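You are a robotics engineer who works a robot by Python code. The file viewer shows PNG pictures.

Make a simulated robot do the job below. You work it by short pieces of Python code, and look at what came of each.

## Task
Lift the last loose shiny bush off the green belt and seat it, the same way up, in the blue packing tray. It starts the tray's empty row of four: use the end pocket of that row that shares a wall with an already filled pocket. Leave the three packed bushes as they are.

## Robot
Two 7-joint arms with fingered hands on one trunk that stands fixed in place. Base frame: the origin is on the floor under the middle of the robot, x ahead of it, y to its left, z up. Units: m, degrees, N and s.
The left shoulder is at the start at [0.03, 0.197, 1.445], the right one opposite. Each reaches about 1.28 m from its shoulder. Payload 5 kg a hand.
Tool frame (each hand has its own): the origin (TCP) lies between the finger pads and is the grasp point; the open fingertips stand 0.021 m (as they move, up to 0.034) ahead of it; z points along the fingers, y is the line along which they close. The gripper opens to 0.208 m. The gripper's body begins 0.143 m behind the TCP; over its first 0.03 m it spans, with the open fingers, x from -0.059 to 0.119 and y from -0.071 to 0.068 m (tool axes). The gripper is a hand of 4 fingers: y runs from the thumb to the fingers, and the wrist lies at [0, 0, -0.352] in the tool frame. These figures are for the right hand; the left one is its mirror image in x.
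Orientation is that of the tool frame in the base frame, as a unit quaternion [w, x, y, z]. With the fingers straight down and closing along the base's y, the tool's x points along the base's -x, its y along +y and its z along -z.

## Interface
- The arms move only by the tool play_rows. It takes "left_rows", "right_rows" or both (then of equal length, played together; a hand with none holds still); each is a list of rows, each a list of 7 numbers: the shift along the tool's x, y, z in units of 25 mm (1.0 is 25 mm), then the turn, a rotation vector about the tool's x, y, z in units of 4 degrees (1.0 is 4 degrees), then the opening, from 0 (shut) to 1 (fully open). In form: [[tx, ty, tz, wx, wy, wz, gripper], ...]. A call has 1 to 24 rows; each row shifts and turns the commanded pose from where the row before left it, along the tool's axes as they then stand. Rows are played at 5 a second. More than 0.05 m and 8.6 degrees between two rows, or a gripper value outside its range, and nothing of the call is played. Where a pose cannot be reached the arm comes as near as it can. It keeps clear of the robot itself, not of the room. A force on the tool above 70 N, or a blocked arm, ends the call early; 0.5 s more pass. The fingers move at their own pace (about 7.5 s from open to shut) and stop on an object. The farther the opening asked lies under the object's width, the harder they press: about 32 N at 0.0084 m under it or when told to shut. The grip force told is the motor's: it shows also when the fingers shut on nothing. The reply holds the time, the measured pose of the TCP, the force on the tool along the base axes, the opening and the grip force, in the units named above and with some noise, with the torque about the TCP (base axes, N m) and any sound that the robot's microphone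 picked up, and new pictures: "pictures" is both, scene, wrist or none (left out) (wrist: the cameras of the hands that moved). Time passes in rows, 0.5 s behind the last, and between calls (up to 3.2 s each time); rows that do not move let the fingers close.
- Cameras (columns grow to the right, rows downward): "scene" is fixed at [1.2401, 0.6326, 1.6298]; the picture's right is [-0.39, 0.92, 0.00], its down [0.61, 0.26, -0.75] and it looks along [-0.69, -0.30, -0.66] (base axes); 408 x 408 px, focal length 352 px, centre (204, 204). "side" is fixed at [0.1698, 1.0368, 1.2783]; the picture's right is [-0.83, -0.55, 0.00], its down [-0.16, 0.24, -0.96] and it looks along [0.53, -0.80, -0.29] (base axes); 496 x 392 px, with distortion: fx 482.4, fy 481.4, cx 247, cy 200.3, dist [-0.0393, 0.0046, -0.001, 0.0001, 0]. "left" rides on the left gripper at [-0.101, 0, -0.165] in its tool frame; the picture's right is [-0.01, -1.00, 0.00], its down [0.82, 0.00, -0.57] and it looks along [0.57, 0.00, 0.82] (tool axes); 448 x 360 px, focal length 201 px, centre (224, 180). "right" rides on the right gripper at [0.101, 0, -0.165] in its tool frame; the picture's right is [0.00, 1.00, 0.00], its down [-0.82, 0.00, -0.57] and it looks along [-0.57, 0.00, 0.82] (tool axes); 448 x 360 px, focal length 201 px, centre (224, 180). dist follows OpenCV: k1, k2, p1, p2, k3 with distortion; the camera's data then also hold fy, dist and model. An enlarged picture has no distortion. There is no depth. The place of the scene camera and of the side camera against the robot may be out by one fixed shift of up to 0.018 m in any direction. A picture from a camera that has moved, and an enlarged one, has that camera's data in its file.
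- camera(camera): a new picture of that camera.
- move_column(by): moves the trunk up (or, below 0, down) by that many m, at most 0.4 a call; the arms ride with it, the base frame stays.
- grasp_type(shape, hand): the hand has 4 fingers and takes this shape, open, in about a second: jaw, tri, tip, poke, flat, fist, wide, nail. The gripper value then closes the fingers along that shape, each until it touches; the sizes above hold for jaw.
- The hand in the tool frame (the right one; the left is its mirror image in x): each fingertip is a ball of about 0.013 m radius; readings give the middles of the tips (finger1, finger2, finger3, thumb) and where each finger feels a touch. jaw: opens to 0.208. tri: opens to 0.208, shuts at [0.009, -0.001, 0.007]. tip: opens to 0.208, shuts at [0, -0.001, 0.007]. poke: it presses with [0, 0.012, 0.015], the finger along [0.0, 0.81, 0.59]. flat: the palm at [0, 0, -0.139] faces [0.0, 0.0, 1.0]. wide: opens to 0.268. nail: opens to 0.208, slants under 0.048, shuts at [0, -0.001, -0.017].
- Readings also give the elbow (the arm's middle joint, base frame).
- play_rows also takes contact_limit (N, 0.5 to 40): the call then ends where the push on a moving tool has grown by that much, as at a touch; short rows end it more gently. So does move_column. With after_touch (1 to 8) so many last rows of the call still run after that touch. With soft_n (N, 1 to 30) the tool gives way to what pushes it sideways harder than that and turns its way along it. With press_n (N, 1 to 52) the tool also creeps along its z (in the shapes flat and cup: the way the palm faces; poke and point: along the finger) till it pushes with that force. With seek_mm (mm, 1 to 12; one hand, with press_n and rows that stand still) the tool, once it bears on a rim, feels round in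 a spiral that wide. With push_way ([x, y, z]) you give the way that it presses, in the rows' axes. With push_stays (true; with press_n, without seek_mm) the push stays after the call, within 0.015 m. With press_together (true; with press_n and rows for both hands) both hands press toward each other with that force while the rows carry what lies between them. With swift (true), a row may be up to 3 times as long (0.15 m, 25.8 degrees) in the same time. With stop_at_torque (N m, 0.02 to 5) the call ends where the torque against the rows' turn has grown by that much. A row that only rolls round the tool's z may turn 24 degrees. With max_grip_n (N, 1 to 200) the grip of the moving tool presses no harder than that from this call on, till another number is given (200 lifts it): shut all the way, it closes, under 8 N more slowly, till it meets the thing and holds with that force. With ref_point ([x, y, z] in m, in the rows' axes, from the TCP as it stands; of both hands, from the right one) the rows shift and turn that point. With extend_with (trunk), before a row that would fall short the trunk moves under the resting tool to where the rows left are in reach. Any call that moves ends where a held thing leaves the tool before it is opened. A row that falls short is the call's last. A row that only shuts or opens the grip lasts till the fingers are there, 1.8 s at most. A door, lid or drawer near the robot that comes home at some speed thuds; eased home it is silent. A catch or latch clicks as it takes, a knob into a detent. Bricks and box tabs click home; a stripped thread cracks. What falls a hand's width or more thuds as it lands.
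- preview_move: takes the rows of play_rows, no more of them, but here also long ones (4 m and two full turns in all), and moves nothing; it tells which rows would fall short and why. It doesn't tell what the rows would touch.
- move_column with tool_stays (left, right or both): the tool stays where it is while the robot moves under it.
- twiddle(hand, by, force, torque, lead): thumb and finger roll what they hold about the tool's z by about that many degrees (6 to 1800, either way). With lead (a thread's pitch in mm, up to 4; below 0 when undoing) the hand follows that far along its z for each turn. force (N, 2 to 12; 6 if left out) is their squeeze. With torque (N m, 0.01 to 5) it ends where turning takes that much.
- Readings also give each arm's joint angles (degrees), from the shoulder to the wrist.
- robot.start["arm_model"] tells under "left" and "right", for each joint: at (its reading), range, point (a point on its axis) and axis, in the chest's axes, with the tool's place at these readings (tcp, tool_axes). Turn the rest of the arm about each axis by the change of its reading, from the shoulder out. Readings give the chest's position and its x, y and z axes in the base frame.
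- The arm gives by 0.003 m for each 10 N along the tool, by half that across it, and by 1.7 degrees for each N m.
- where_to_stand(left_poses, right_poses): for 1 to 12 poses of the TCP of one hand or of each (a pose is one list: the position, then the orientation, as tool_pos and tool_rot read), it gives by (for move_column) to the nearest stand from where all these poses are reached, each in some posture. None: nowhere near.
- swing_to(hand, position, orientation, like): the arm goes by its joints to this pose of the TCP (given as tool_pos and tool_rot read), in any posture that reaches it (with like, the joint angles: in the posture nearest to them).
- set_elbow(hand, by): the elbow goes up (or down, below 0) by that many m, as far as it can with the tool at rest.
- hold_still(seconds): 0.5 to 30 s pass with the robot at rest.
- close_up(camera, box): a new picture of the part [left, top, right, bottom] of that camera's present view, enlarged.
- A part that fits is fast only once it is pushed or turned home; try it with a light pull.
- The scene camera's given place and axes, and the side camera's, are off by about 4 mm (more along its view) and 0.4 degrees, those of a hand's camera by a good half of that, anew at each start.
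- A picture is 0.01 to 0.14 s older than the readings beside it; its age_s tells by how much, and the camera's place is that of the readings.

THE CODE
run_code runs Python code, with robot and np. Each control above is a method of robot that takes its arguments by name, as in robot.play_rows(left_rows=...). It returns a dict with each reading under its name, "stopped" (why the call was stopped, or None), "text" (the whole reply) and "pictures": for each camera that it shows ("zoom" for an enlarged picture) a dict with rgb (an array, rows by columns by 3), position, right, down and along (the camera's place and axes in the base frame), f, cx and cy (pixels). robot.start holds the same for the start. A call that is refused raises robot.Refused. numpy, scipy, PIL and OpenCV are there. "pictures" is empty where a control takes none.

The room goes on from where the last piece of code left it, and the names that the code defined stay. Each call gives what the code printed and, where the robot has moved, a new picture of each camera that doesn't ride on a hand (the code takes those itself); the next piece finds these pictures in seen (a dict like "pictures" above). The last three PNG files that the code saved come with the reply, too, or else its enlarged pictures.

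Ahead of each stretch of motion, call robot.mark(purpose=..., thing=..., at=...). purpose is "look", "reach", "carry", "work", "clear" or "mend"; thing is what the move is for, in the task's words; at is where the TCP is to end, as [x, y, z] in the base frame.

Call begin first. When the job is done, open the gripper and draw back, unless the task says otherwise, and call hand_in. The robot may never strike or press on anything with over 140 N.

Request:
begin()

```text
The code runs in /workdir/runs/start0.
time: 0.0
left_tool_pos: [0.438, 0.6103, 1.2215]
left_tool_rot: [-0.001, 0.001, 1.0, 0.0]
left_contact_force: [-0.1, 0.1, -0.2]
left_moment: [0.03, 0.03, 0.0]
left_grip_width: 0.2078
left_finger_force: 0.0
left_shape: jaw
left_fingertips: [[-0.0366, 0.1168, 0.0079], [-0.0002, 0.1174, 0.0086], [0.0368, 0.1169, 0.0081], [0.0003, -0.1199, 0.0066]]
left_joint angles: [29.1, 10.7, -12.4, 111.5, -17.8, 45.9, 60.0]
left_elbow: [0.1362, 0.4224, 1.8564]
right_tool_pos: [0.7532, 0.0069, 1.1764]
right_tool_rot: [0.0, 0.001, 1.0, -0.001]
right_contact_force: [0.3, -0.7, -0.8]
right_moment: [-0.02, 0.03, -0.04]
right_grip_width: 0.2079
right_finger_force: 0.1
right_shape: jaw
right_fingertips: [[0.0367, 0.1159, 0.0098], [-0.0006, 0.116, 0.0093], [-0.0373, 0.1159, 0.0095], [0.0001, -0.1194, 0.0061]]
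right_joint angles: [-16.3, 49.7, 1.1, 82.1, -24.1, 56.6, -58.1]
right_elbow: [0.4062, -0.1876, 1.7441]
trunk travel left (down, up): [-0.297, 0.193]
chest position: [0.0053, 0.0031, 1.4422]
chest axes: [[1.0, 0.0002, -0.0036], [-0.0002, 1.0, -0.002], [0.0036, 0.002, 1.0]]
at 0 s; pictures: scene, side
```

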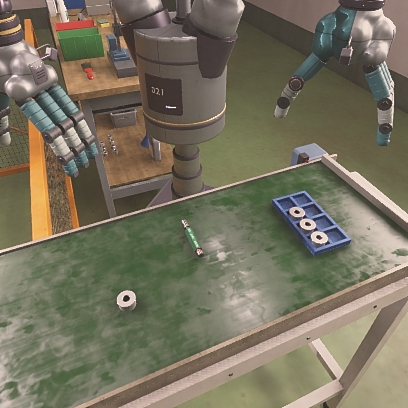

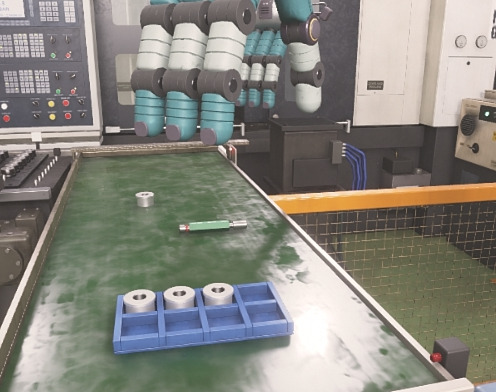

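```python
print(robot.start.keys())
for k,v in robot.start['pictures'].items():
    print(k,{a:(b if a!='rgb' else b.shape) for a,b in v.items()})
print(robot.start['arm_model'])
from PIL import Image
def save(p,name,scale=1):
    im=Image.fromarray(np.asarray(p['rgb']).astype(np.uint8))
    if scale!=1: im=im.resize((int(im.width*scale),int(im.height*scale)),Image.LANCZOS)
    im.save(name)
z1=robot.close_up(camera='scene',box=[262,175,362,275])
z2=robot.close_up(camera='side',box=[105,255,305,375])
z3=robot.close_up(camera='scene',box=[92,266,160,334])
for i,z in enumerate([z1,z2,z3]):
    p=z['pictures']['zoom']; print({a:(b if a!='rgb' else b.shape) for a,b in p.items()}); save(p,f'z{i}.png',2)
```

```text
dict_keys(['stopped', 'text', 'time', 'left_tool_pos', 'left_tool_rot', 'left_contact_force', 'left_moment', 'left_grip_width', 'left_finger_force', 'left_shape', 'left_fingertips', 'left_joint angles', 'left_elbow', 'right_tool_pos', 'right_tool_rot', 'right_contact_force', 'right_moment', 'right_grip_width', 'right_finger_force', 'right_shape', 'right_fingertips', 'right_joint angles', 'right_elbow', 'trunk travel left (down, up)', 'chest position', 'chest axes', 'pictures', 'arm_model'])
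scene {'position': array([1.2401, 0.6326, 1.6298]), 'right': array([-0.3938,  0.9192,  0.    ]), 'down': array([ 0.6077,  0.2603, -0.7503]), 'along': array([-0.6897, -0.2955, -0.6611]), 'f': 351.5, 'cx': 204.0, 'cy': 204.0, 'age_s': 0.087, 'rgb': (408, 408, 3)}
right {'position': array([0.6516, 0.0068, 1.3401]), 'right': array([ 4.2e-03,  1.0e+00, -9.0e-04]), 'down': array([ 0.8209, -0.0029,  0.571 ]), 'along': array([ 0.571 , -0.003 , -0.8209]), 'f': 201.2, 'cx': 224.0, 'cy': 180.0, 'age_s': 0.023, 'rgb': (360, 448, 3)}
left {'position': array([0.5402, 0.6111, 1.3846]), 'right': array([ 0.0036, -1.    ,  0.0017]), 'down': array([-0.8197, -0.002 ,  0.5729]), 'along': array([-0.5729, -0.0034, -0.8196]), 'f': 201.2, 'cx': 224.0, 'cy': 180.0, 'age_s': 0.054, 'rgb': (360, 448, 3)}
side {'position': array([0.1698, 1.0368, 1.2783]), 'right': array([-0.8332, -0.553 ,  0.    ]), 'down': array([-0.1615,  0.2434, -0.9564]), 'along': array([ 0.5288, -0.7969, -0.2921]), 'f': 482.4, 'cx': 247.0, 'cy': 200.3, 'fy': 481.4, 'dist': array([-0.0393,  0.0046, -0.001 ,  0.0001,  0.    ]), 'model': 'radial', 'age_s': 0.082, 'rgb': (392, 496, 3)}
{'left': {'at': [29.13, 10.72, -12.37, 111.46, -17.75, 45.91, 60.02], 'range': [[-129.0, 129.0], [-84.0, 118.0], [-147.0, 147.0], [2.0, 147.0], [-164.0, 164.0], [-115.0, 115.0], [-172.0, 172.0]], 'point': [[0.0254, 0.1332, -0.1651], [0.0248, 0.1939, 0.0022], [0.0476, 0.2542, 0.1304], [0.1326, 0.4187, 0.4128], [0.2391, 0.4953, 0.3448], [0.4272, 0.6038, 0.1373], [0.4276, 0.604, 0.0673]], 'axis': [[-0.0034, 0.341, 0.9401], [-0.4857, 0.8212, -0.2996], [-0.1592, -0.4201, -0.8934], [-0.6585, 0.7194, -0.2209], [-0.6263, -0.3611, 0.6909], [-0.5, 0.8661, -0.0005], [-0.0061, -0.003, 1.0]], 'slides': [False, False, False, False, False, False, False], 'tcp': [0.4293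, 0.6048, -0.2148], 'tool_axes': [[-1.0, -0.0002, -0.0061], [-0.0002, 1.0, 0.003], [0.0061, 0.003, -1.0]]}, 'right': {'at': [-16.34, 49.69, 1.05, 82.14, -24.13, 56.56, -58.06], 'range': [[-129.0, 129.0], [-84.0, 118.0], [-147.0, 147.0], [2.0, 147.0], [-164.0, 164.0], [-115.0, 115.0], [-172.0, 172.0]], 'point': [[0.0254, -0.1385, -0.1657], [0.0248, -0.1998, 0.0014], [0.1294, -0.203, 0.0996], [0.4003, -0.1908, 0.3008], [0.5284, -0.1318, 0.2568], [0.7421, 0.0012, 0.0931], [0.7426, 0.0014, 0.0231]], 'axis': [[0.0034, 0.3448, -0.9387], [-0.2825, 0.9008, 0.3299], [0.7293, -0.0218, 0.6839], [-0.2939, 0.8927, 0.3418], [0.7119, 0.443, -0.545], [-0.529, 0.8486, -0.0012], [0.0068, 0.0029, -1.0]], 'slides': [False, False, False, False, False, False, False], 'tcp': [0.7446, 0.0022, -0.259], 'tool_axes': [[-1.0, 0.0, -0.0068], [0.0, 1.0, 0.0029], [0.0068, 0.0029, -1.0]]}}
{'position': array([1.2401, 0.6326, 1.6298]), 'right': array([-0.3938,  0.9192,  0.    ]), 'down': array([ 0.6077,  0.2603, -0.7503]), 'along': array([-0.6897, -0.2955, -0.6611]), 'f': 1434.0, 'cx': -236.6, 'cy': 118.3, 'age_s': 0.087, 'rgb': (408, 408, 3)}
{'position': array([0.1698, 1.0368, 1.2783]), 'right': array([-0.8332, -0.553 ,  0.    ]), 'down': array([-0.1615,  0.2434, -0.9564]), 'along': array([ 0.5288, -0.7969, -0.2921]), 'f': 1186.3, 'cx': 352.3, 'cy': -91.0, 'age_s': 0.082, 'rgb': (388, 496, 3)}
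{'position': array([1.2401, 0.6326, 1.6298]), 'right': array([-0.3938,  0.9192,  0.    ]), 'down': array([ 0.6077,  0.2603, -0.7503]), 'along': array([-0.6897, -0.2955, -0.6611]), 'f': 2108.8, 'cx': 672.0, 'cy': -372.0, 'age_s': 0.087, 'rgb': (408, 408, 3)}
at 0 s; pictures: z0.png, z1.png, z2.png
```

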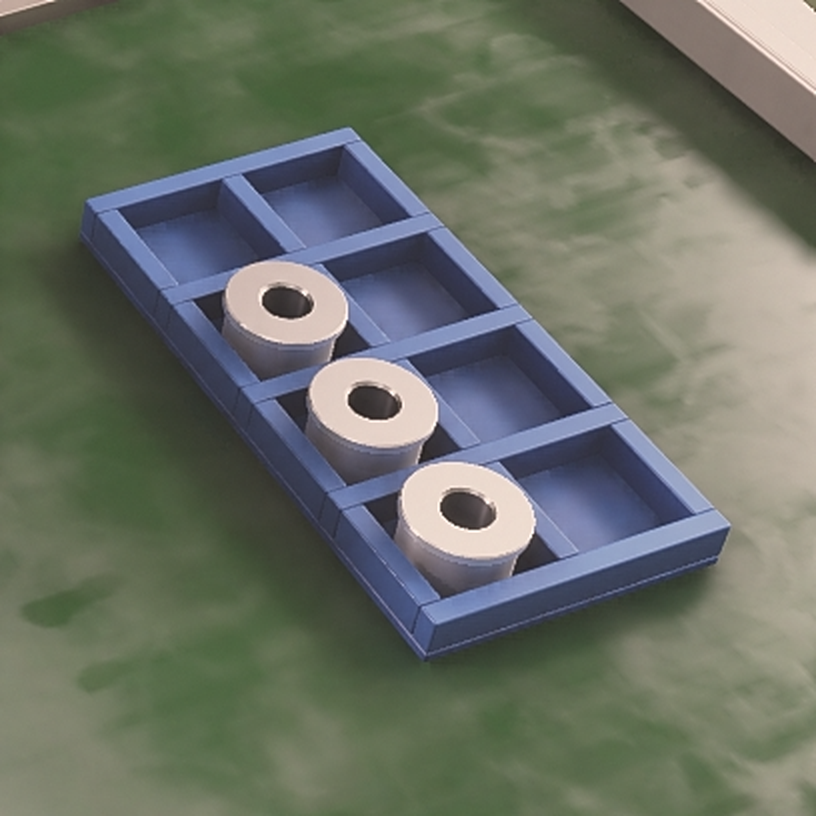

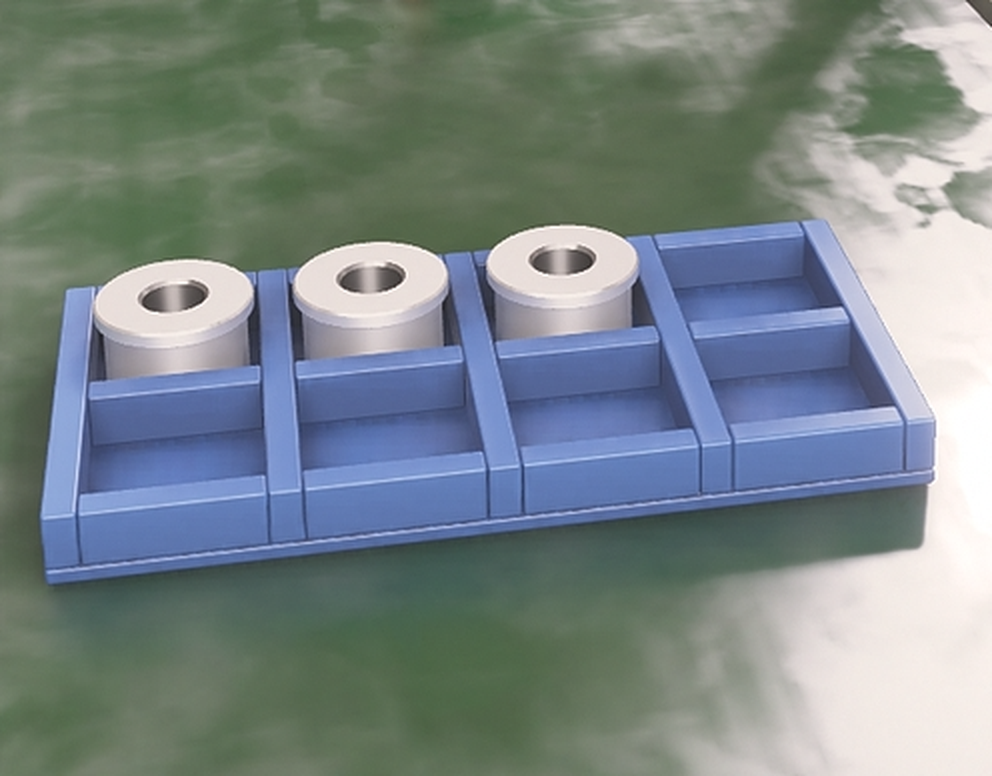

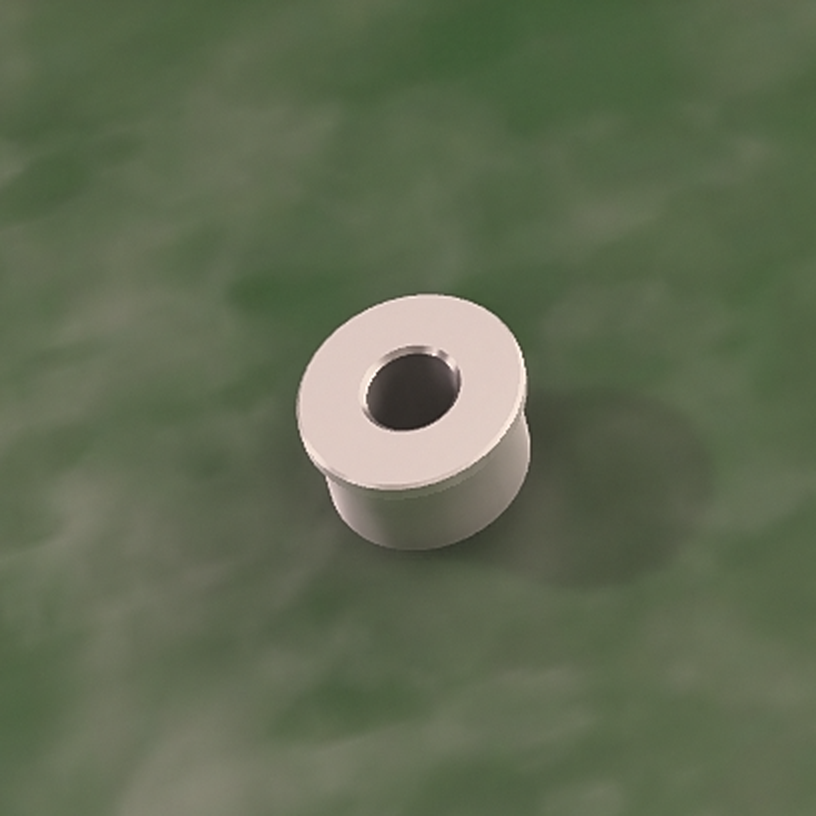

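```python
z4=robot.close_up(camera='side',box=[104,168,186,232])
p=z4['pictures']['zoom']; print({a:(b if a!='rgb' else b.shape) for a,b in p.items()}); save(p,'z4.png',2)
cl=robot.camera(camera='left'); cr=robot.camera(camera='right')
save(cl['pictures']['left'],'l.png',2); save(cr['pictures']['right'],'r.png',2)
```

```text
{'position': array([0.1698, 1.0368, 1.2783]), 'right': array([-0.8332, -0.553 ,  0.    ]), 'down': array([-0.1615,  0.2434, -0.9564]), 'along': array([ 0.5288, -0.7969, -0.2921]), 'f': 2900.7, 'cx': 863.1, 'cy': 195.4, 'age_s': 0.082, 'rgb': (388, 496, 3)}
at 0 s; pictures: z4.png, l.png, r.png
```

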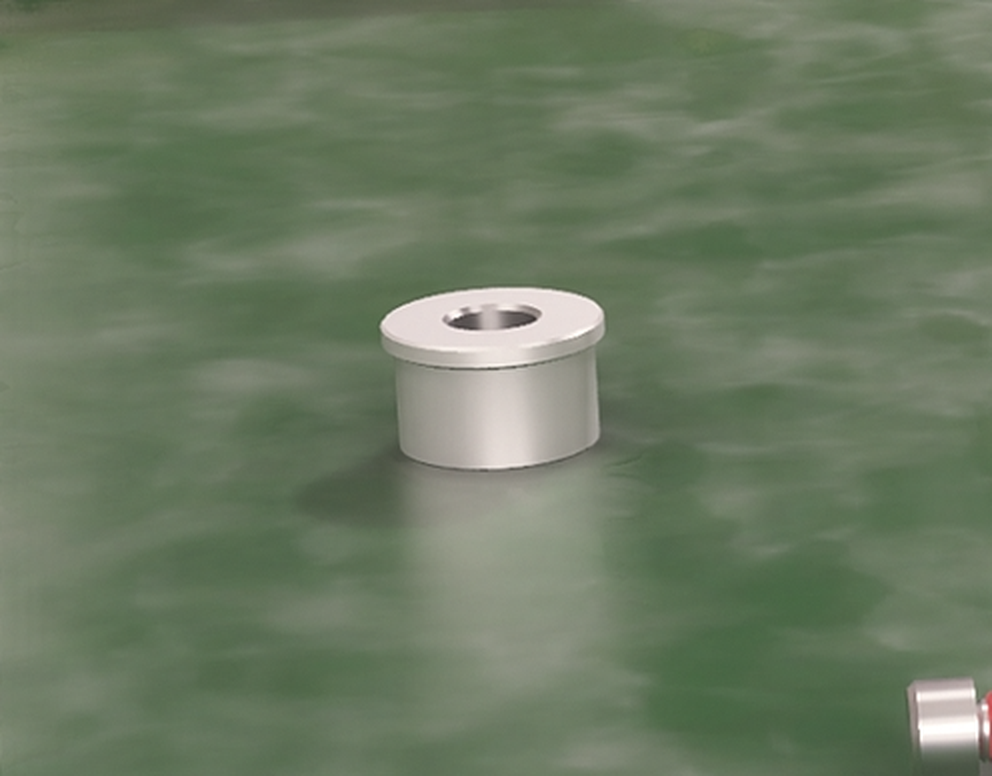

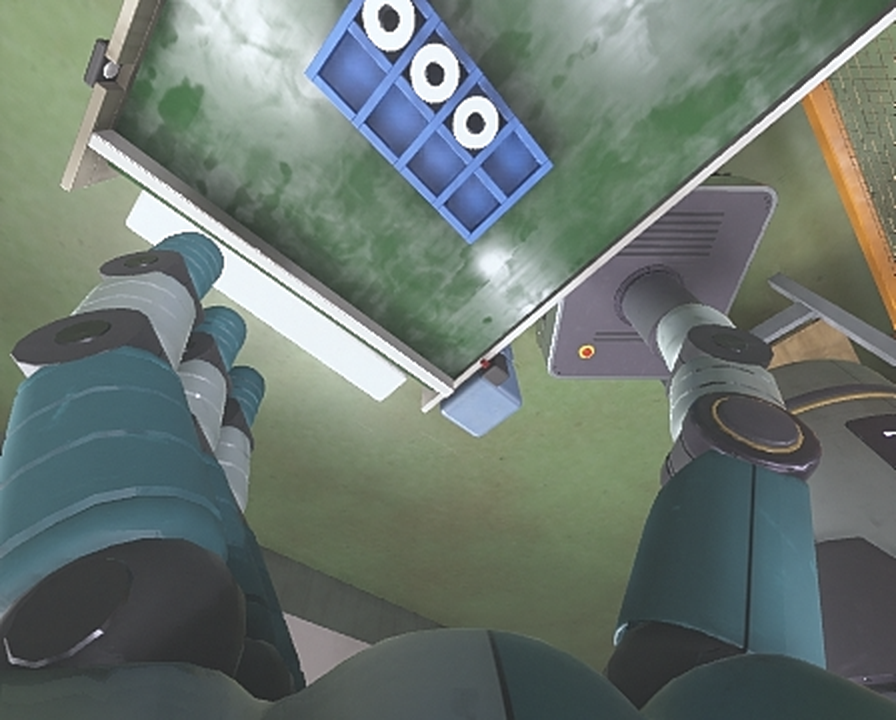

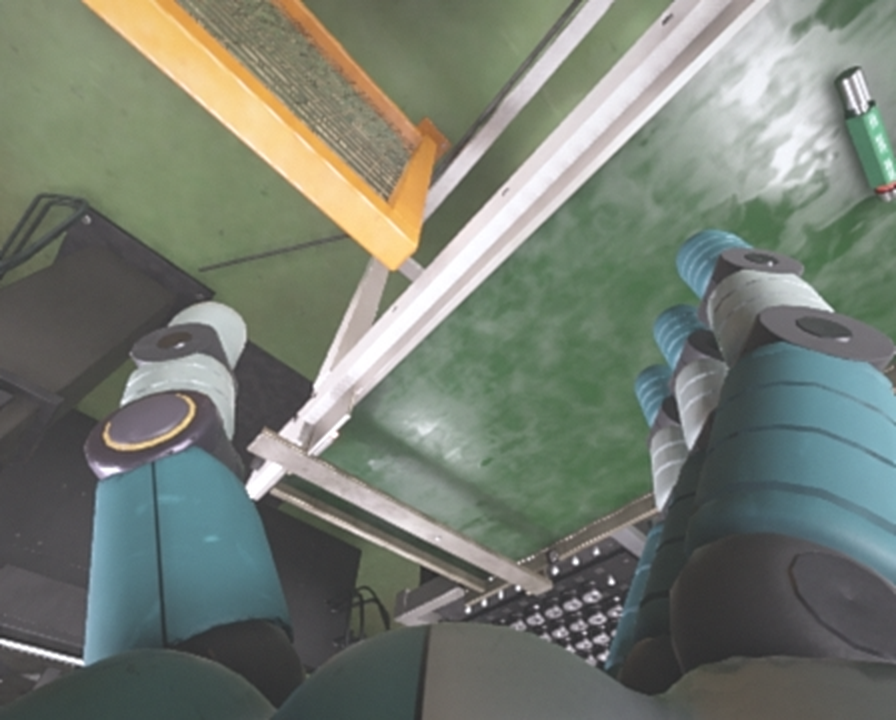

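```python
def ray(p,u,v):
    d=p['along']+p['right']*(u-p['cx'])/p['f']+p['down']*(v-p['cy'])/p.get('fy',p['f'])
    return np.array(p['position'],float),d/np.linalg.norm(d)
def tri(rays):
    A=np.zeros((3,3));b=np.zeros(3)
    for o,d in rays:
        M=np.eye(3)-np.outer(d,d);A+=M;b+=M@o
    X=np.linalg.solve(A,b)
    return X,[round(float(np.linalg.norm(np.cross(X-o,d))),4) for o,d in rays]
def proj(p,X):
    d=np.asarray(X)-p['position'];z=d@p['along']
    return np.stack([p['cx']+p['f']*(d@p['right'])/z,p['cy']+p.get('fy',p['f'])*(d@p['down'])/z],-1)
def atz(p,u,v,z):
    o,d=ray(p,u,v);return o+d*(z-o[2])/d[2]
P1=z1['pictures']['zoom'];P2=z2['pictures']['zoom'];P3=z3['pictures']['zoom'];P4=z4['pictures']['zoom'];PL=cl['pictures']['left']
np.set_printoptions(precision=4,suppress=True)
print('bush',tri([ray(P3,411/2,389/2),ray(P4,492/2,317/2)]))
pts={'b1':((467,509),(174,297),(388,20)),'b2':((374,401),(371,277),(435,73)),'b3':((287,301),(563,260),(476,122)),
'c_far_empty':((731,524),(41,517),(305,72)),'c_far_full':((432,624),(67,289),None),'c_near_full':((86,201),(824,219),(553,165)),'c_near_empty':((351,127),(935,419),(471,243))}
for k,(a,b,c) in pts.items():
    r=[ray(P1,a[0]/2,a[1]/2),ray(P2,b[0]/2,b[1]/2)]
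    print(k,tri(r))
    if c: print('   ',tri(r+[ray(PL,c[0]/2,c[1]/2)]))
z5=robot.close_up(camera='left',box=[140,0,290,125])
p=z5['pictures']['zoom']; print({a:(b if a!='rgb' else b.shape) for a,b in p.items()}); save(p,'z5.png',2)
```

```text
bush (array([0.9144, 0.3155, 0.9853]), [0.0034, 0.0034])
b1 (array([0.5768, 0.6614, 0.9893]), [0.0027, 0.0027])
    (array([0.577 , 0.6592, 0.9885]), [0.0023, 0.0041, 0.0034])
b2 (array([0.5419, 0.6265, 0.9899]), [0.0028, 0.0028])
    (array([0.5433, 0.6241, 0.9895]), [0.0031, 0.0039, 0.0033])
b3 (array([0.5068, 0.5914, 0.9899]), [0.003, 0.003])
    (array([0.5087, 0.5892, 0.9897]), [0.0036, 0.0038, 0.003])
c_far_empty (array([0.5411, 0.7374, 0.98  ]), [0.0024, 0.0024])
    (array([0.5434, 0.7335, 0.9784]), [0.0043, 0.0042, 0.0056])
c_far_full (array([0.6177, 0.6604, 0.979 ]), [0.003, 0.003])
c_near_full (array([0.4725, 0.516 , 0.9801]), [0.0034, 0.0034])
    (array([0.4741, 0.515 , 0.9801]), [0.0037, 0.0035, 0.0019])
c_near_empty (array([0.3965, 0.5925, 0.9808]), [0.0033, 0.0033])
    (array([0.3995, 0.5895, 0.9799]), [0.0052, 0.0038, 0.0045])
{'position': array([0.5402, 0.6111, 1.3846]), 'right': array([ 0.0036, -1.    ,  0.0017]), 'down': array([-0.8197, -0.002 ,  0.5729]), 'along': array([-0.5729, -0.0034, -0.8196]), 'f': 579.3, 'cx': 249.9, 'cy': 518.4, 'age_s': 0.054, 'rgb': (360, 448, 3)}
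at 0 s; pictures: z5.png
```

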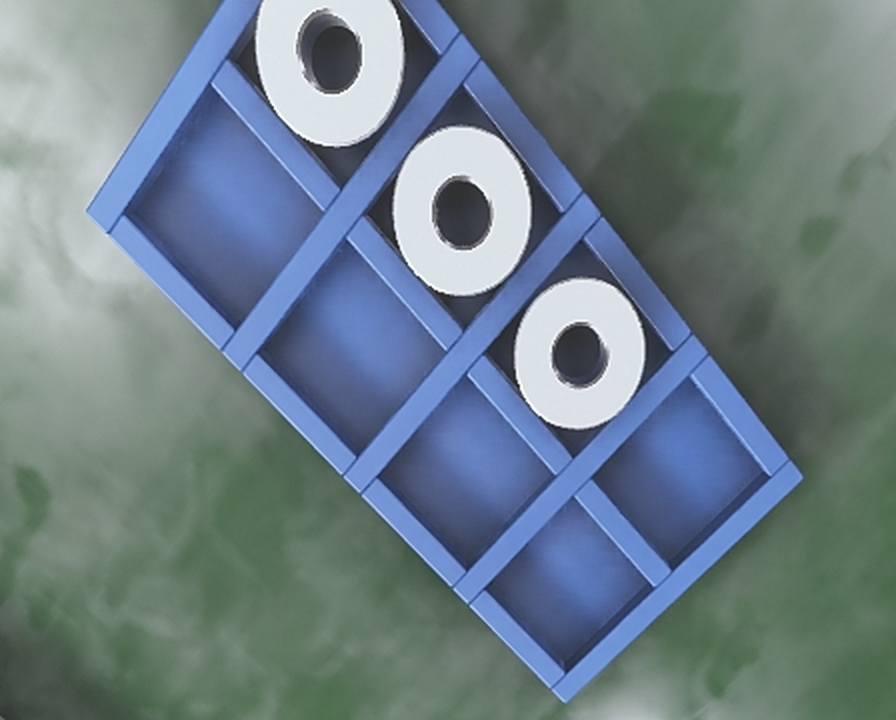

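```python
P5=z5['pictures']['zoom']
def zoom(cam,box,name=None,s=2):
    p=robot.close_up(camera=cam,box=[int(round(b)) for b in box])['pictures']['zoom']
    if name: save(p,name,s)
    return p
G1=zoom('scene',[158,204,226,272],'g1.png')
G2=zoom('side',[172,194,254,258],'g2.png')
G3=zoom('right',[360,28,448,104],'g3.png')
```

```text
at 0 s; pictures: g1.png, g2.png, g3.png
```

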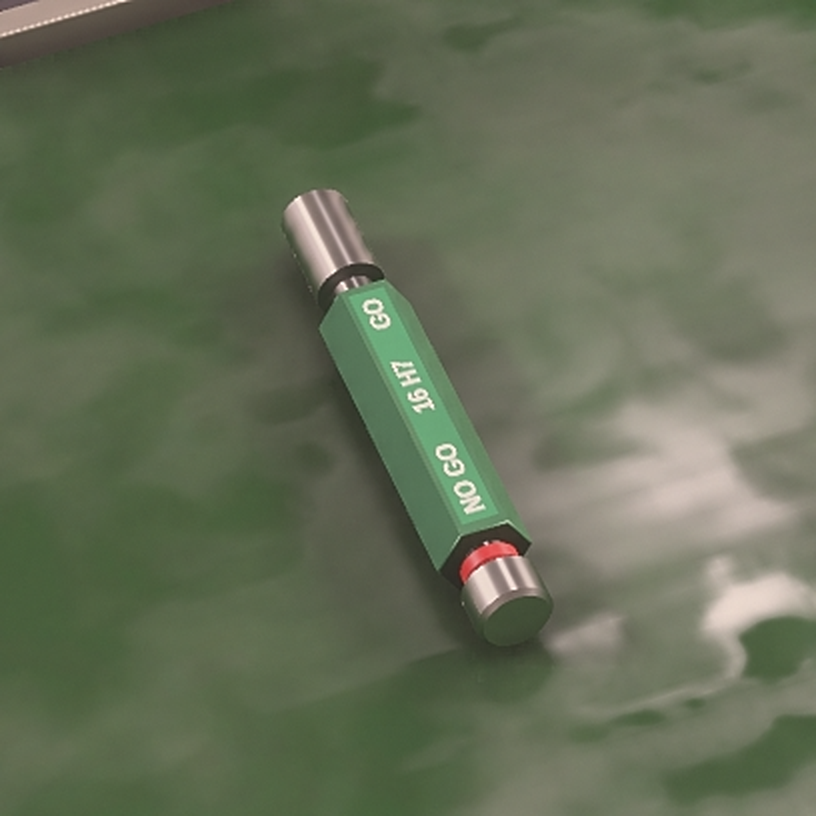

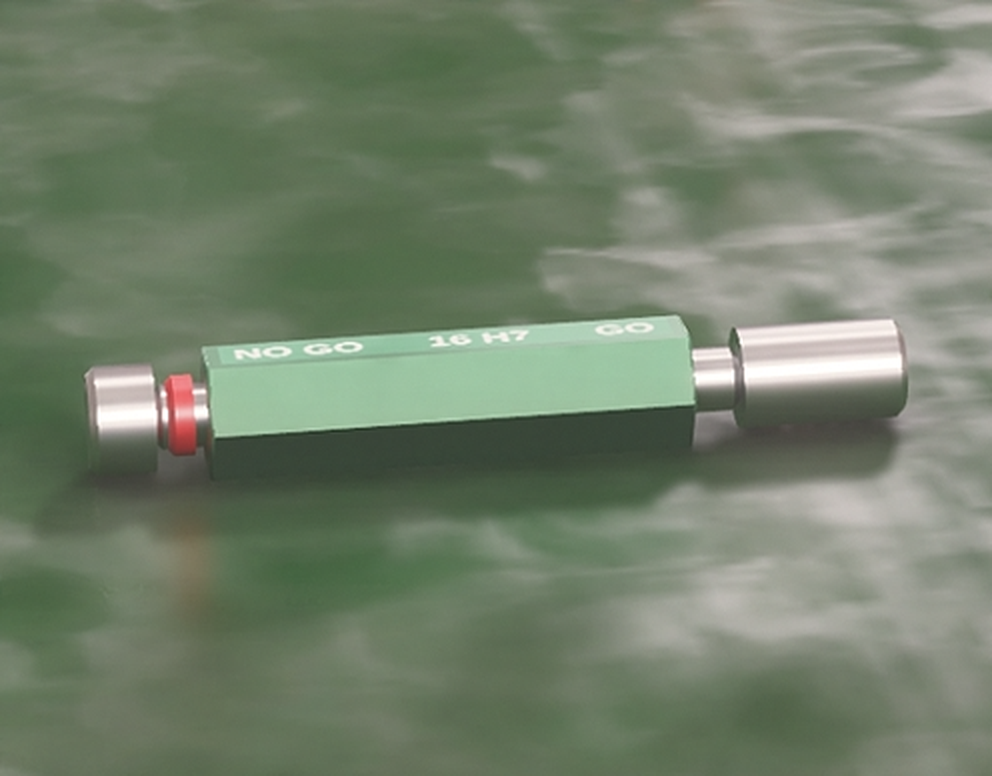

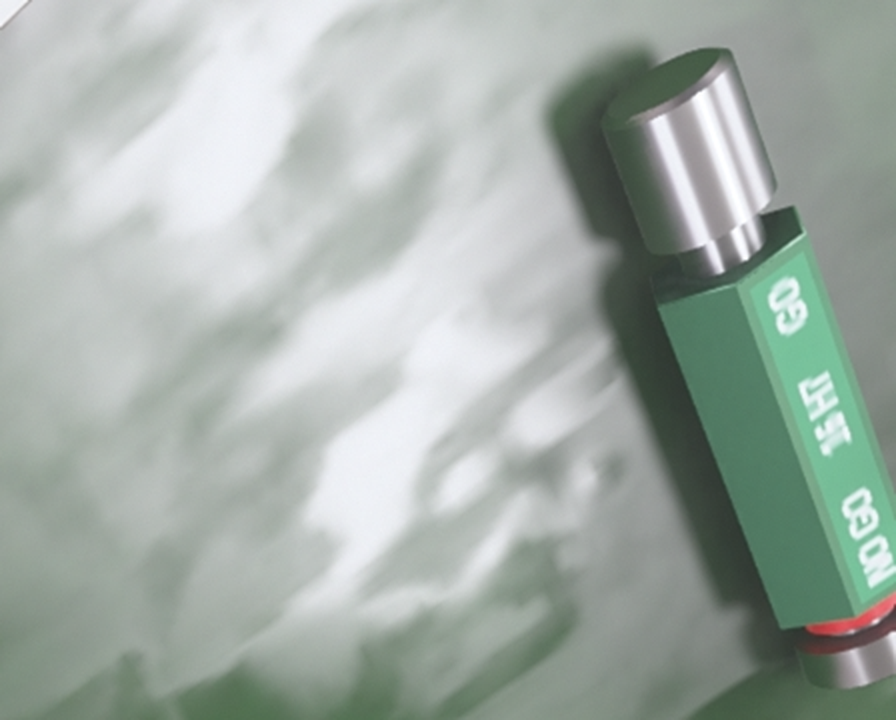

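```python
from scipy.optimize import least_squares
from scipy.spatial.transform import Rotation as Rot
# observations: name -> list of (camera id, picture, u, v) in 2x pixels
obs={
'bush':[('scene',P3,411,389),('side',P4,492,317)],
'b1':[('scene',P1,467,509),('side',P2,174,297),('left',P5,329,51)],
'b2':[('scene',P1,374,401),('side',P2,371,277),('left',P5,462.5,213)],
'b3':[('scene',P1,287,301),('side',P2,563,260),('left',P5,580,355)],
'cfe':[('scene',P1,731,524),('side',P2,41,517),('left',P5,86,211)],
'cff':[('scene',P1,432,624),('side',P2,67,289)],
'cnf':[('scene',P1,86,201),('side',P2,824,219),('left',P5,803,477)],
'cne':[('scene',P1,351,127),('side',P2,935,419),('left',P5,564,703)],
'go':[('scene',G1,376,315),('side',G2,624,329),('right',G3,788,306)],
'h7':[('scene',G1,413,386),('side',G2,478,338),('right',G3,825,413)],
'nogo':[('scene',G1,460,479),('side',G2,298,349),('right',G3,869,539)],
}
groups=[['b1','b2','b3'],['cfe','cff','cnf','cne'],['go','h7','nogo']]
cams=['scene','side','left','right']
def corr(p,cam,C):
    c=C[cam];B=np.stack([p['right'],p['down'],p['along']],1)
    q=dict(p);q['position']=p['position']+B@c[:3]+(C['shift'] if cam in('scene','side') else 0)
    B2=B@Rot.from_rotvec(c[3:]).as_matrix()
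    q['right'],q['down'],q['along']=B2.T
    return q
def BA(obs,groups,known={}):
    names=list(obs)
    X0=np.array([tri([ray(p,u/2,v/2) for c,p,u,v in obs[n]])[0] if n not in known else known[n][0] for n in names])
    def un(x):
        C={c:x[6*i:6*i+6] for i,c in enumerate(cams)};C['shift']=x[24:27]
        return C,dict(zip(names,x[27:].reshape(-1,3)))
    def res(x):
        C,X=un(x);r=[]
        for n in names:
            for c,p,u,v in obs[n]:
                q=corr(p,c,C);dep=(X[n]-q['position'])@q['along']
                r+=list((proj(q,X[n])-[u/2,v/2])*dep/p['f']/0.0005)
        for c in cams:
            k=1 if c in('scene','side') else .55
            r+=list(C[c][:3]/(k*np.array([.0025,.0025,.004])))+list(C[c][3:]/(k*np.radians(.27)))
        r+=list(C['shift']/.008)
        for g in groups:
            z=np.array([X[n][2] for n in g]);r+=list((z-z.mean())/.0003)
        for n,(x0,s) in known.items(): r+=list((X[n]-x0)/s)
        return np.array(r)
    s=least_squares(res,np.r_[np.zeros(27),X0.ravel()],x_scale=1e-3)
    cov=np.linalg.inv(s.jac.T@s.jac);sd=np.sqrt(np.diag(cov))
    C,X=un(s.x);_,S=un(sd)
    print('cost',s.cost)
    for k in C: print(k,C[k])
    for n in names: print(n,X[n],S[n])
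    return C,X
C,X=BA(obs,groups)
zt=np.mean([X[n][2] for n in groups[1]])
for nm,p,c,uv in [('left',P5,'left',[(125,216),(213,87),(323,211),(235,332)]),('side',P2,'side',[(79,493),(89,399),(262,383),(265,476)])]:
    q=np.array([atz(corr(p,c,C),u/2,v/2,zt) for u,v in uv]);print(nm,q.mean(0),np.linalg.norm(q-np.roll(q,1,0),axis=1))
d=X['cfe']-X['cne']+X['cff']-X['cnf'];print('yaw',np.degrees(np.arctan2(d[1],d[0])))
def quat(R):
    q=Rot.from_matrix(R).as_quat();return [float(q[3]),*map(float,q[:3])]
def mat(q): return Rot.from_quat([q[1],q[2],q[3],q[0]]).as_matrix()
Rdown=np.diag([-1.,1,-1])
def Ryaw(a): return Rot.from_euler('z',a,degrees=True).as_matrix()@Rdown
print(robot.where_to_stand(left_poses=[[0.914,0.315,0.985]+quat(Ryaw(-45)),[0.914,0.315,1.08]+quat(Ryaw(-45)),[0.544,0.69,0.99]+quat(Ryaw(-45))])['text'])
```

```text
cost 4.395133625711096
scene [ 0.0001  0.0012 -0.0008 -0.0051 -0.003   0.0005]
side [0.0011 0.0001 0.0005 0.001  0.0017 0.0011]
left [ 0.     -0.0005 -0.0017  0.001  -0.0003  0.0003]
right [ 0.0001 -0.0007 -0.0011  0.0011  0.0007 -0.0008]
shift [ 0.0005 -0.0025 -0.0084]
bush [0.9178 0.3096 0.9746] [0.0019 0.002  0.0025]
b1 [0.5807 0.6563 0.9779] [0.0015 0.0017 0.0021]
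b2 [0.5453 0.6211 0.978 ] [0.0015 0.0016 0.0021]
b3 [0.51   0.5859 0.9779] [0.0015 0.0016 0.0021]
cfe [0.5454 0.732  0.968 ] [0.0015 0.0018 0.0021]
cff [0.6219 0.6551 0.9678] [0.0016 0.0017 0.0021]
cnf [0.475  0.5104 0.9679] [0.0015 0.0016 0.0021]
cne [0.3991 0.5866 0.968 ] [0.0016 0.0016 0.0021]
go [0.6775 0.345  0.9686] [0.0015 0.0017 0.0021]
h7 [0.6935 0.361  0.9687] [0.0015 0.0017 0.0021]
nogo [0.7134 0.3808 0.9687] [0.0015 0.0017 0.0021]
left [0.5447 0.6914 0.9679] [0.0408 0.0421 0.04   0.0426]
side [0.5451 0.6917 0.9679] [0.0414 0.0412 0.0412 0.0417]
yaw 44.70676359992623
by: None
at 0 s; pictures: scene, side
```

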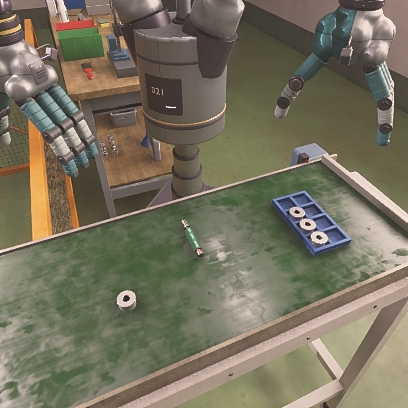

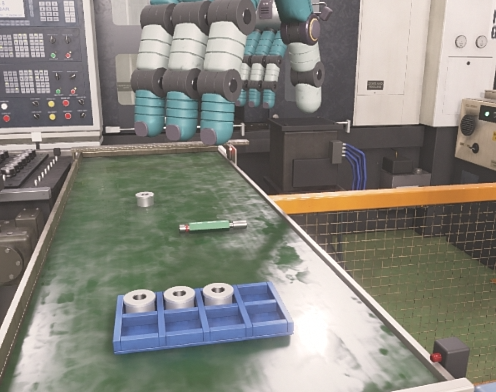

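```python
def rows_between(p0,R0,p1,R1,g,n=1):
    rows=[];p=np.array(p0,float);R=R0
    rv=Rot.from_matrix(R0.T@R1).as_rotvec()
    for i in range(1,n+1):
        pn=np.array(p0)+(np.array(p1)-np.array(p0))*i/n;Rn=R0@Rot.from_rotvec(rv*i/n).as_matrix()
        rows.append([*map(float,R.T@(pn-p)/.025),*map(float,np.degrees(rv/n)/4),g]);p,R=pn,Rn
    return rows
p0=np.array(robot.start['left_tool_pos']);R0=mat(robot.start['left_tool_rot'])
for pos in ([0.918,0.31,0.98],[0.918,0.31,1.08],[0.545,0.692,0.985]):
    print(pos,robot.where_to_stand(left_poses=[pos+quat(Ryaw(-45))])['text'])
    print(robot.preview_move(left_rows=rows_between(p0,R0,pos,Ryaw(-45),1,12))['text'])
```

```text
[0.918, 0.31, 0.98] by: None
every row is in reach
left fingertips at the last pose, as now bent (base frame): [[1.027, 0.366, 0.974], [1.001, 0.392, 0.974], [0.975, 0.418, 0.974], [0.834, 0.224, 0.976]]
[0.918, 0.31, 1.08] by: None
every row is in reach
left fingertips at the last pose, as now bent (base frame): [[1.027, 0.366, 1.075], [1.001, 0.392, 1.075], [0.974, 0.418, 1.074], [0.833, 0.224, 1.076]]
[0.545, 0.692, 0.985] by: 0.0
every row is in reach
left fingertips at the last pose, as now bent (base frame): [[0.653, 0.747, 0.979], [0.627, 0.773, 0.979], [0.6, 0.799, 0.979], [0.459, 0.605, 0.98]]
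at 0 s; pictures: scene, side
```

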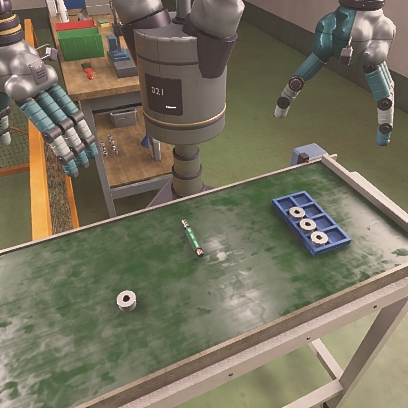

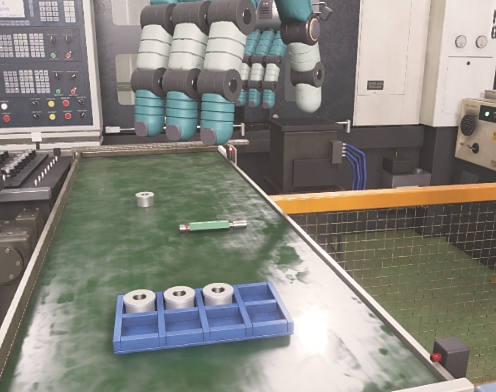

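```python
def Rlean(yaw,lean): return Ryaw(yaw)@Rot.from_euler('y',-lean,degrees=True).as_matrix()
print(Rlean(-45.3,8))
for l in (3,5,8,12):
    print(l,robot.where_to_stand(left_poses=[[0.918,0.31,0.98]+quat(Rlean(-45.3,l)),[0.545,0.692,0.985]+quat(Rlean(-45.3,l))])['text'])
for x in (0.925,0.935,0.945):
    print(x,robot.preview_move(left_rows=rows_between(p0,R0,[x,0.31,0.98],Ryaw(-45),1,12))['text'][:300])
PS=corr(robot.start['pictures']['scene'],'scene',C)
for uv in [(325,160),(400,218),(400,272),(200,355),(150,212),(20,250)]:
    print(uv,atz(PS,*uv,0.97))
```

```text
[[-0.6965  0.7108  0.0979]
 [ 0.7039  0.7034 -0.0989]
 [-0.1392  0.     -0.9903]]
3 by: None
5 by: -0.1
8 by: 0.0
12 by: 0.0
0.925 every row is in reach
left fingertips at the last pose, as now bent (base frame): [[1.034, 0.366, 0.974], [1.008, 0.392, 0.974], [0.982, 0.418, 0.974], [0.841, 0.224, 0.976]]
0.935 every row is in reach
left fingertips at the last pose, as now bent (base frame): [[1.044, 0.366, 0.974], [1.018, 0.392, 0.974], [0.991, 0.418, 0.974], [0.85, 0.224, 0.976]]
0.945 left hand would fall short: row 12 (row 12: the arm is stretched; short by 0.005 m and 0.0 degrees; the last pose is in reach with the trunk moved by -0.05 m; with extend_with the robot looks for a place from which the rows are in reach)
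left fingertips at the last pose, as now bent (base frame): [[
(325, 160) [0.22   0.6155 0.97  ]
(400, 218) [0.4172 0.8418 0.97  ]
(400, 272) [0.6093 0.8442 0.97  ]
(200, 355) [0.9656 0.5019 0.97  ]
(150, 212) [0.6584 0.2181 0.97  ]
(20, 250) [ 0.9012 -0.0049  0.97  ]
at 0 s; pictures: scene, side
```

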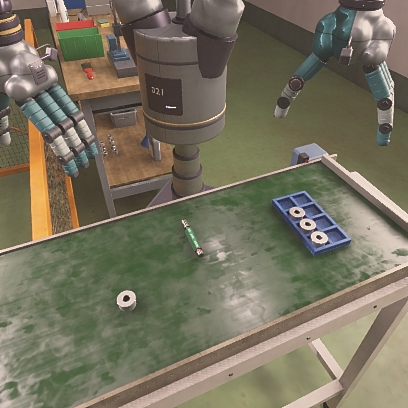

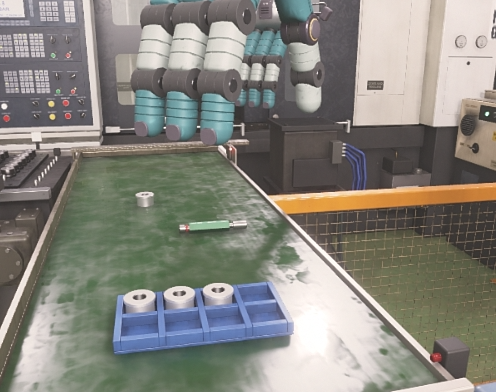

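```python
H1=zoom('scene',[300,220,408,328],'h1.png')
H2=zoom('side',[0,130,150,392],'h2.png')
H3=zoom('side',[55,125,137,189],'h3.png')
```

```text
at 0 s; pictures: h1.png, h2.png, h3.png
```

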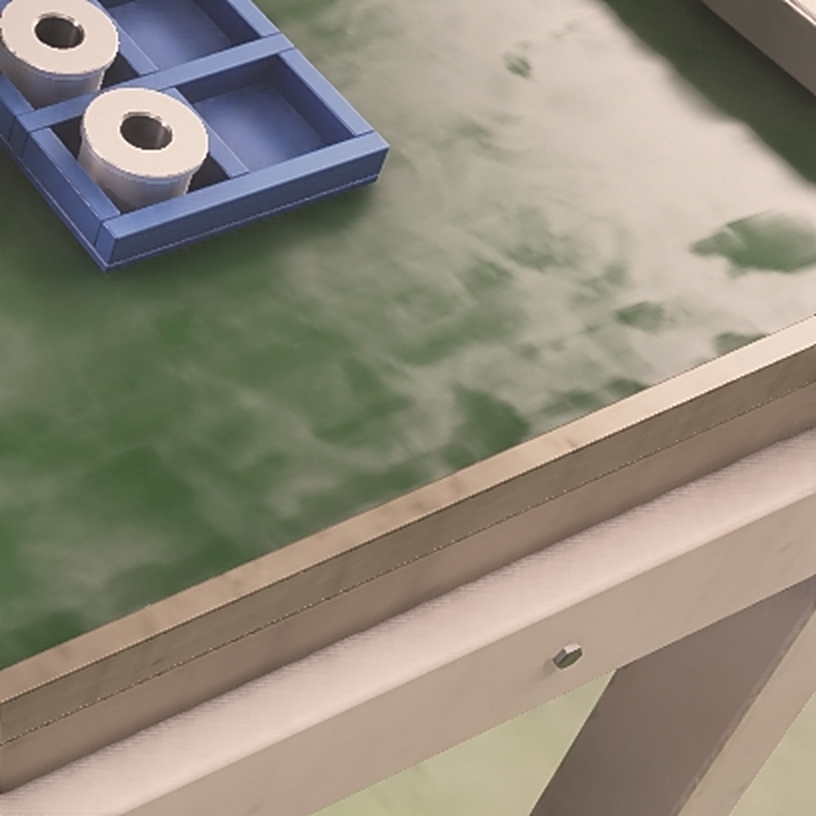

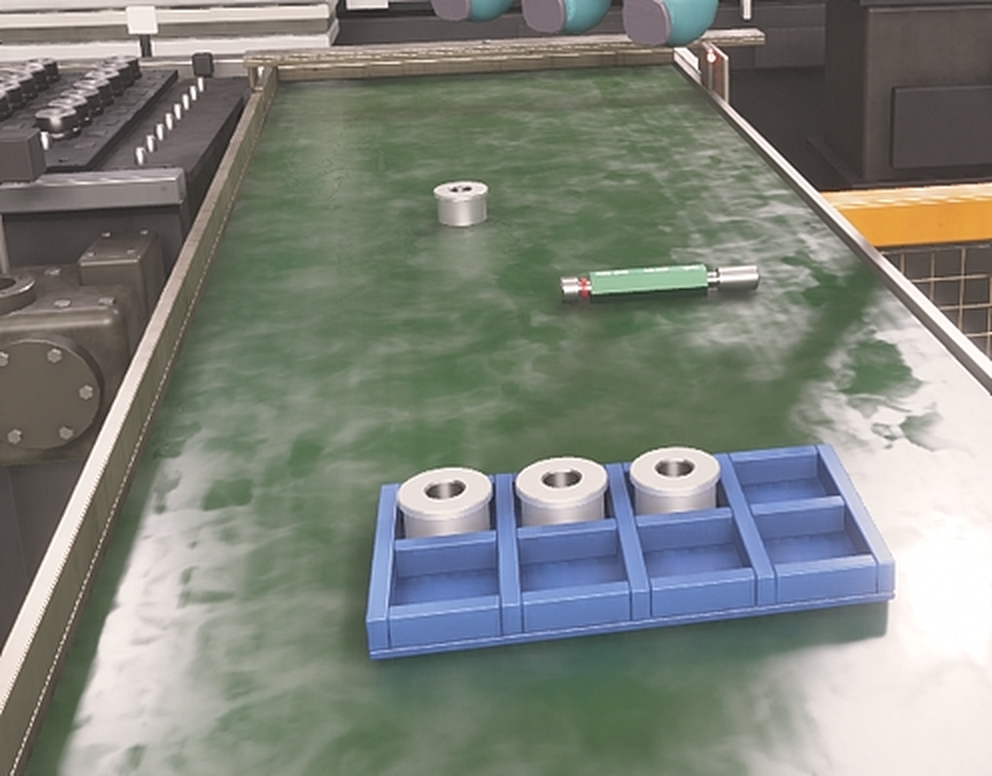

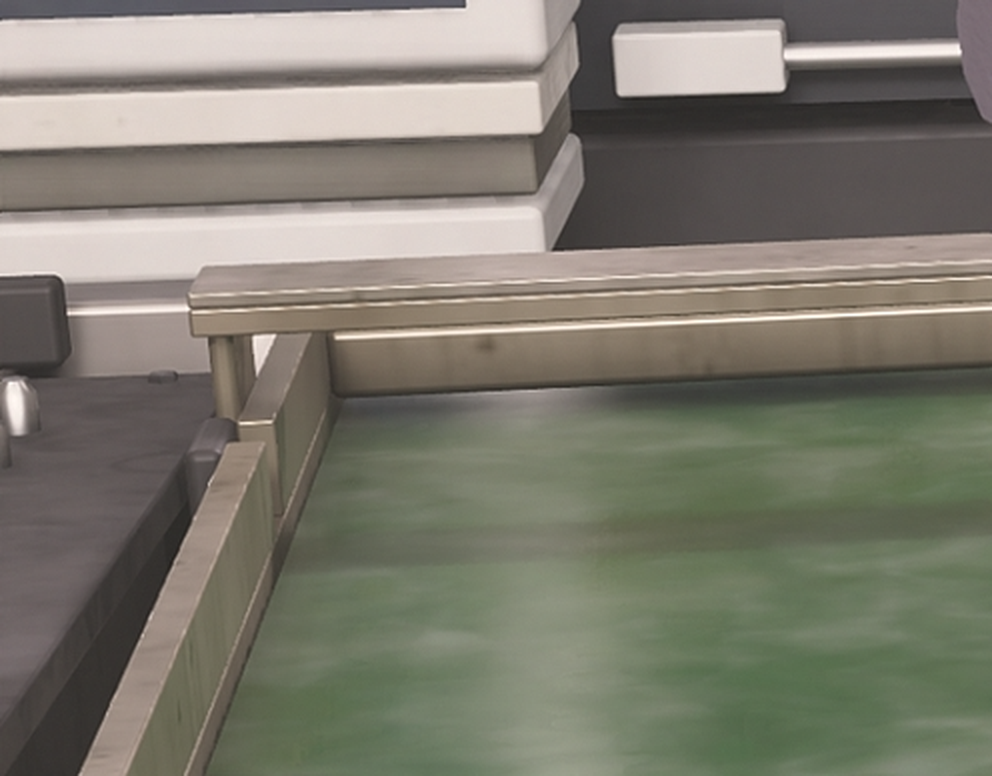

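```python
H4=zoom('left',[10,0,130,100],'h4.png')
```

```text
at 0 s; pictures: h4.png
```

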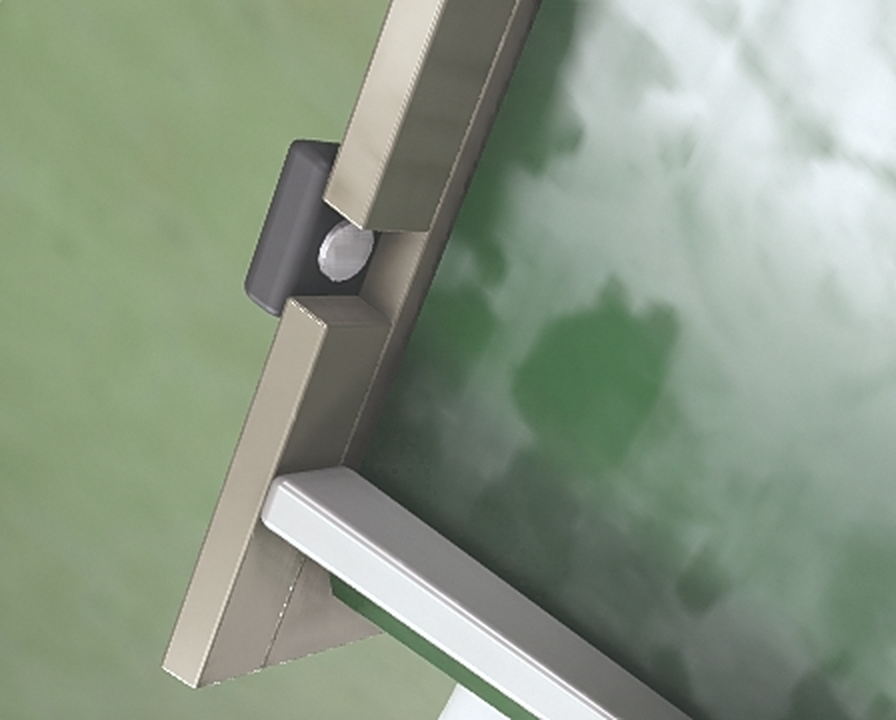

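```python
a=corr(H1,'scene',C);o1,d1=ray(a,0,668/2);_,d2=ray(a,816/2,313/2);n=np.cross(d1,d2)
for p,c,uv in [(H2,'side',(3,712)),(H2,'side',(112,452)),(H3,'side',(265,443)),(H4,'left',(363,229)),(H4,'left',(326,325))]:
    o,d=ray(corr(p,c,C),uv[0]/2,uv[1]/2);Y=o+d*((o1-o)@n)/(d@n);print(Y,(Y[0]+Y[1]-0.918-0.31)/2**.5,(Y[0]+Y[1]-0.545-0.692)/2**.5)
```

```text
[0.5929 0.843  0.9771] 0.14696573943005703 0.14060177839937815
[0.7331 0.7138 0.9776] 0.15479185760394557 0.14842789657326666
[1.2996 0.1927 0.981 ] 0.18689564443830722 0.18053168340762832
[0.5513 0.8814 0.9771] 0.14474057281068642 0.1383766117800075
[0.5331 0.8983 0.9774] 0.14387510809148576 0.13751114706080686
at 0 s; pictures: none, as the robot has not moved
```

```python
RG=Rlean(-45.3,8)
bush=X['bush'].copy()
pre=bush+np.array([0,0,0.06])
robot.mark(purpose='reach',thing='loose shiny bush',at=[float(v) for v in bush+[0,0,0.005]])
r=robot.grasp_type(shape='tip',hand='left');print(r['text'])
for t in r['left_fingertips']: print(bush+[0,0,0.005]+RG@np.array(t))
```

```text
time: 0.9
left_tool_pos: [0.4378, 0.6099, 1.2214]
left_tool_rot: [-0.001, 0.001, 1.0, 0.0]
left_contact_force: [0.5, -1.0, -0.2]
left_moment: [0.05, 0.02, 0.02]
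left_grip_width: 0.2079
left_finger_force: 0.0
left_shape: tip
left_fingertips: [[-0.038, 0.1624, -0.0169], [-0.0002, 0.1174, 0.0086], [0.0365, 0.1623, -0.0173], [0.0003, -0.1199, 0.0066]]
left_joint angles: [29.1, 10.7, -12.4, 111.5, -17.8, 46.0, 60.1]
left_elbow: [0.1382, 0.4236, 1.8537]
right_tool_pos: [0.7529, 0.0064, 1.1767]
right_tool_rot: [-0.001, 0.001, 1.0, -0.001]
right_contact_force: [0.1, 0.0, -0.1]
right_moment: [0.0, 0.03, 0.0]
right_grip_width: 0.2079
right_finger_force: 0.0
right_shape: jaw
right_fingertips: [[0.0367, 0.1159, 0.0098], [-0.0006, 0.116, 0.0093], [-0.0373, 0.1159, 0.0095], [0.0001, -0.1194, 0.0061]]
right_joint angles: [-16.3, 49.7, 1.0, 82.1, -24.1, 56.7, -58.1]
right_elbow: [0.4062, -0.1876, 1.7441]
trunk travel left (down, up): [-0.297, 0.193]
chest position: [0.0052, 0.0032, 1.4422]
chest axes: [[1.0, 0.0, -0.0036], [0.0, 1.0, -0.002], [0.0036, 0.002, 1.0]]
[1.0581 0.3988 1.0017]
[1.0022 0.3912 0.9711]
[1.0061 0.4512 0.9917]
[0.833  0.2249 0.9731]
at 1 s; pictures: scene, side
```

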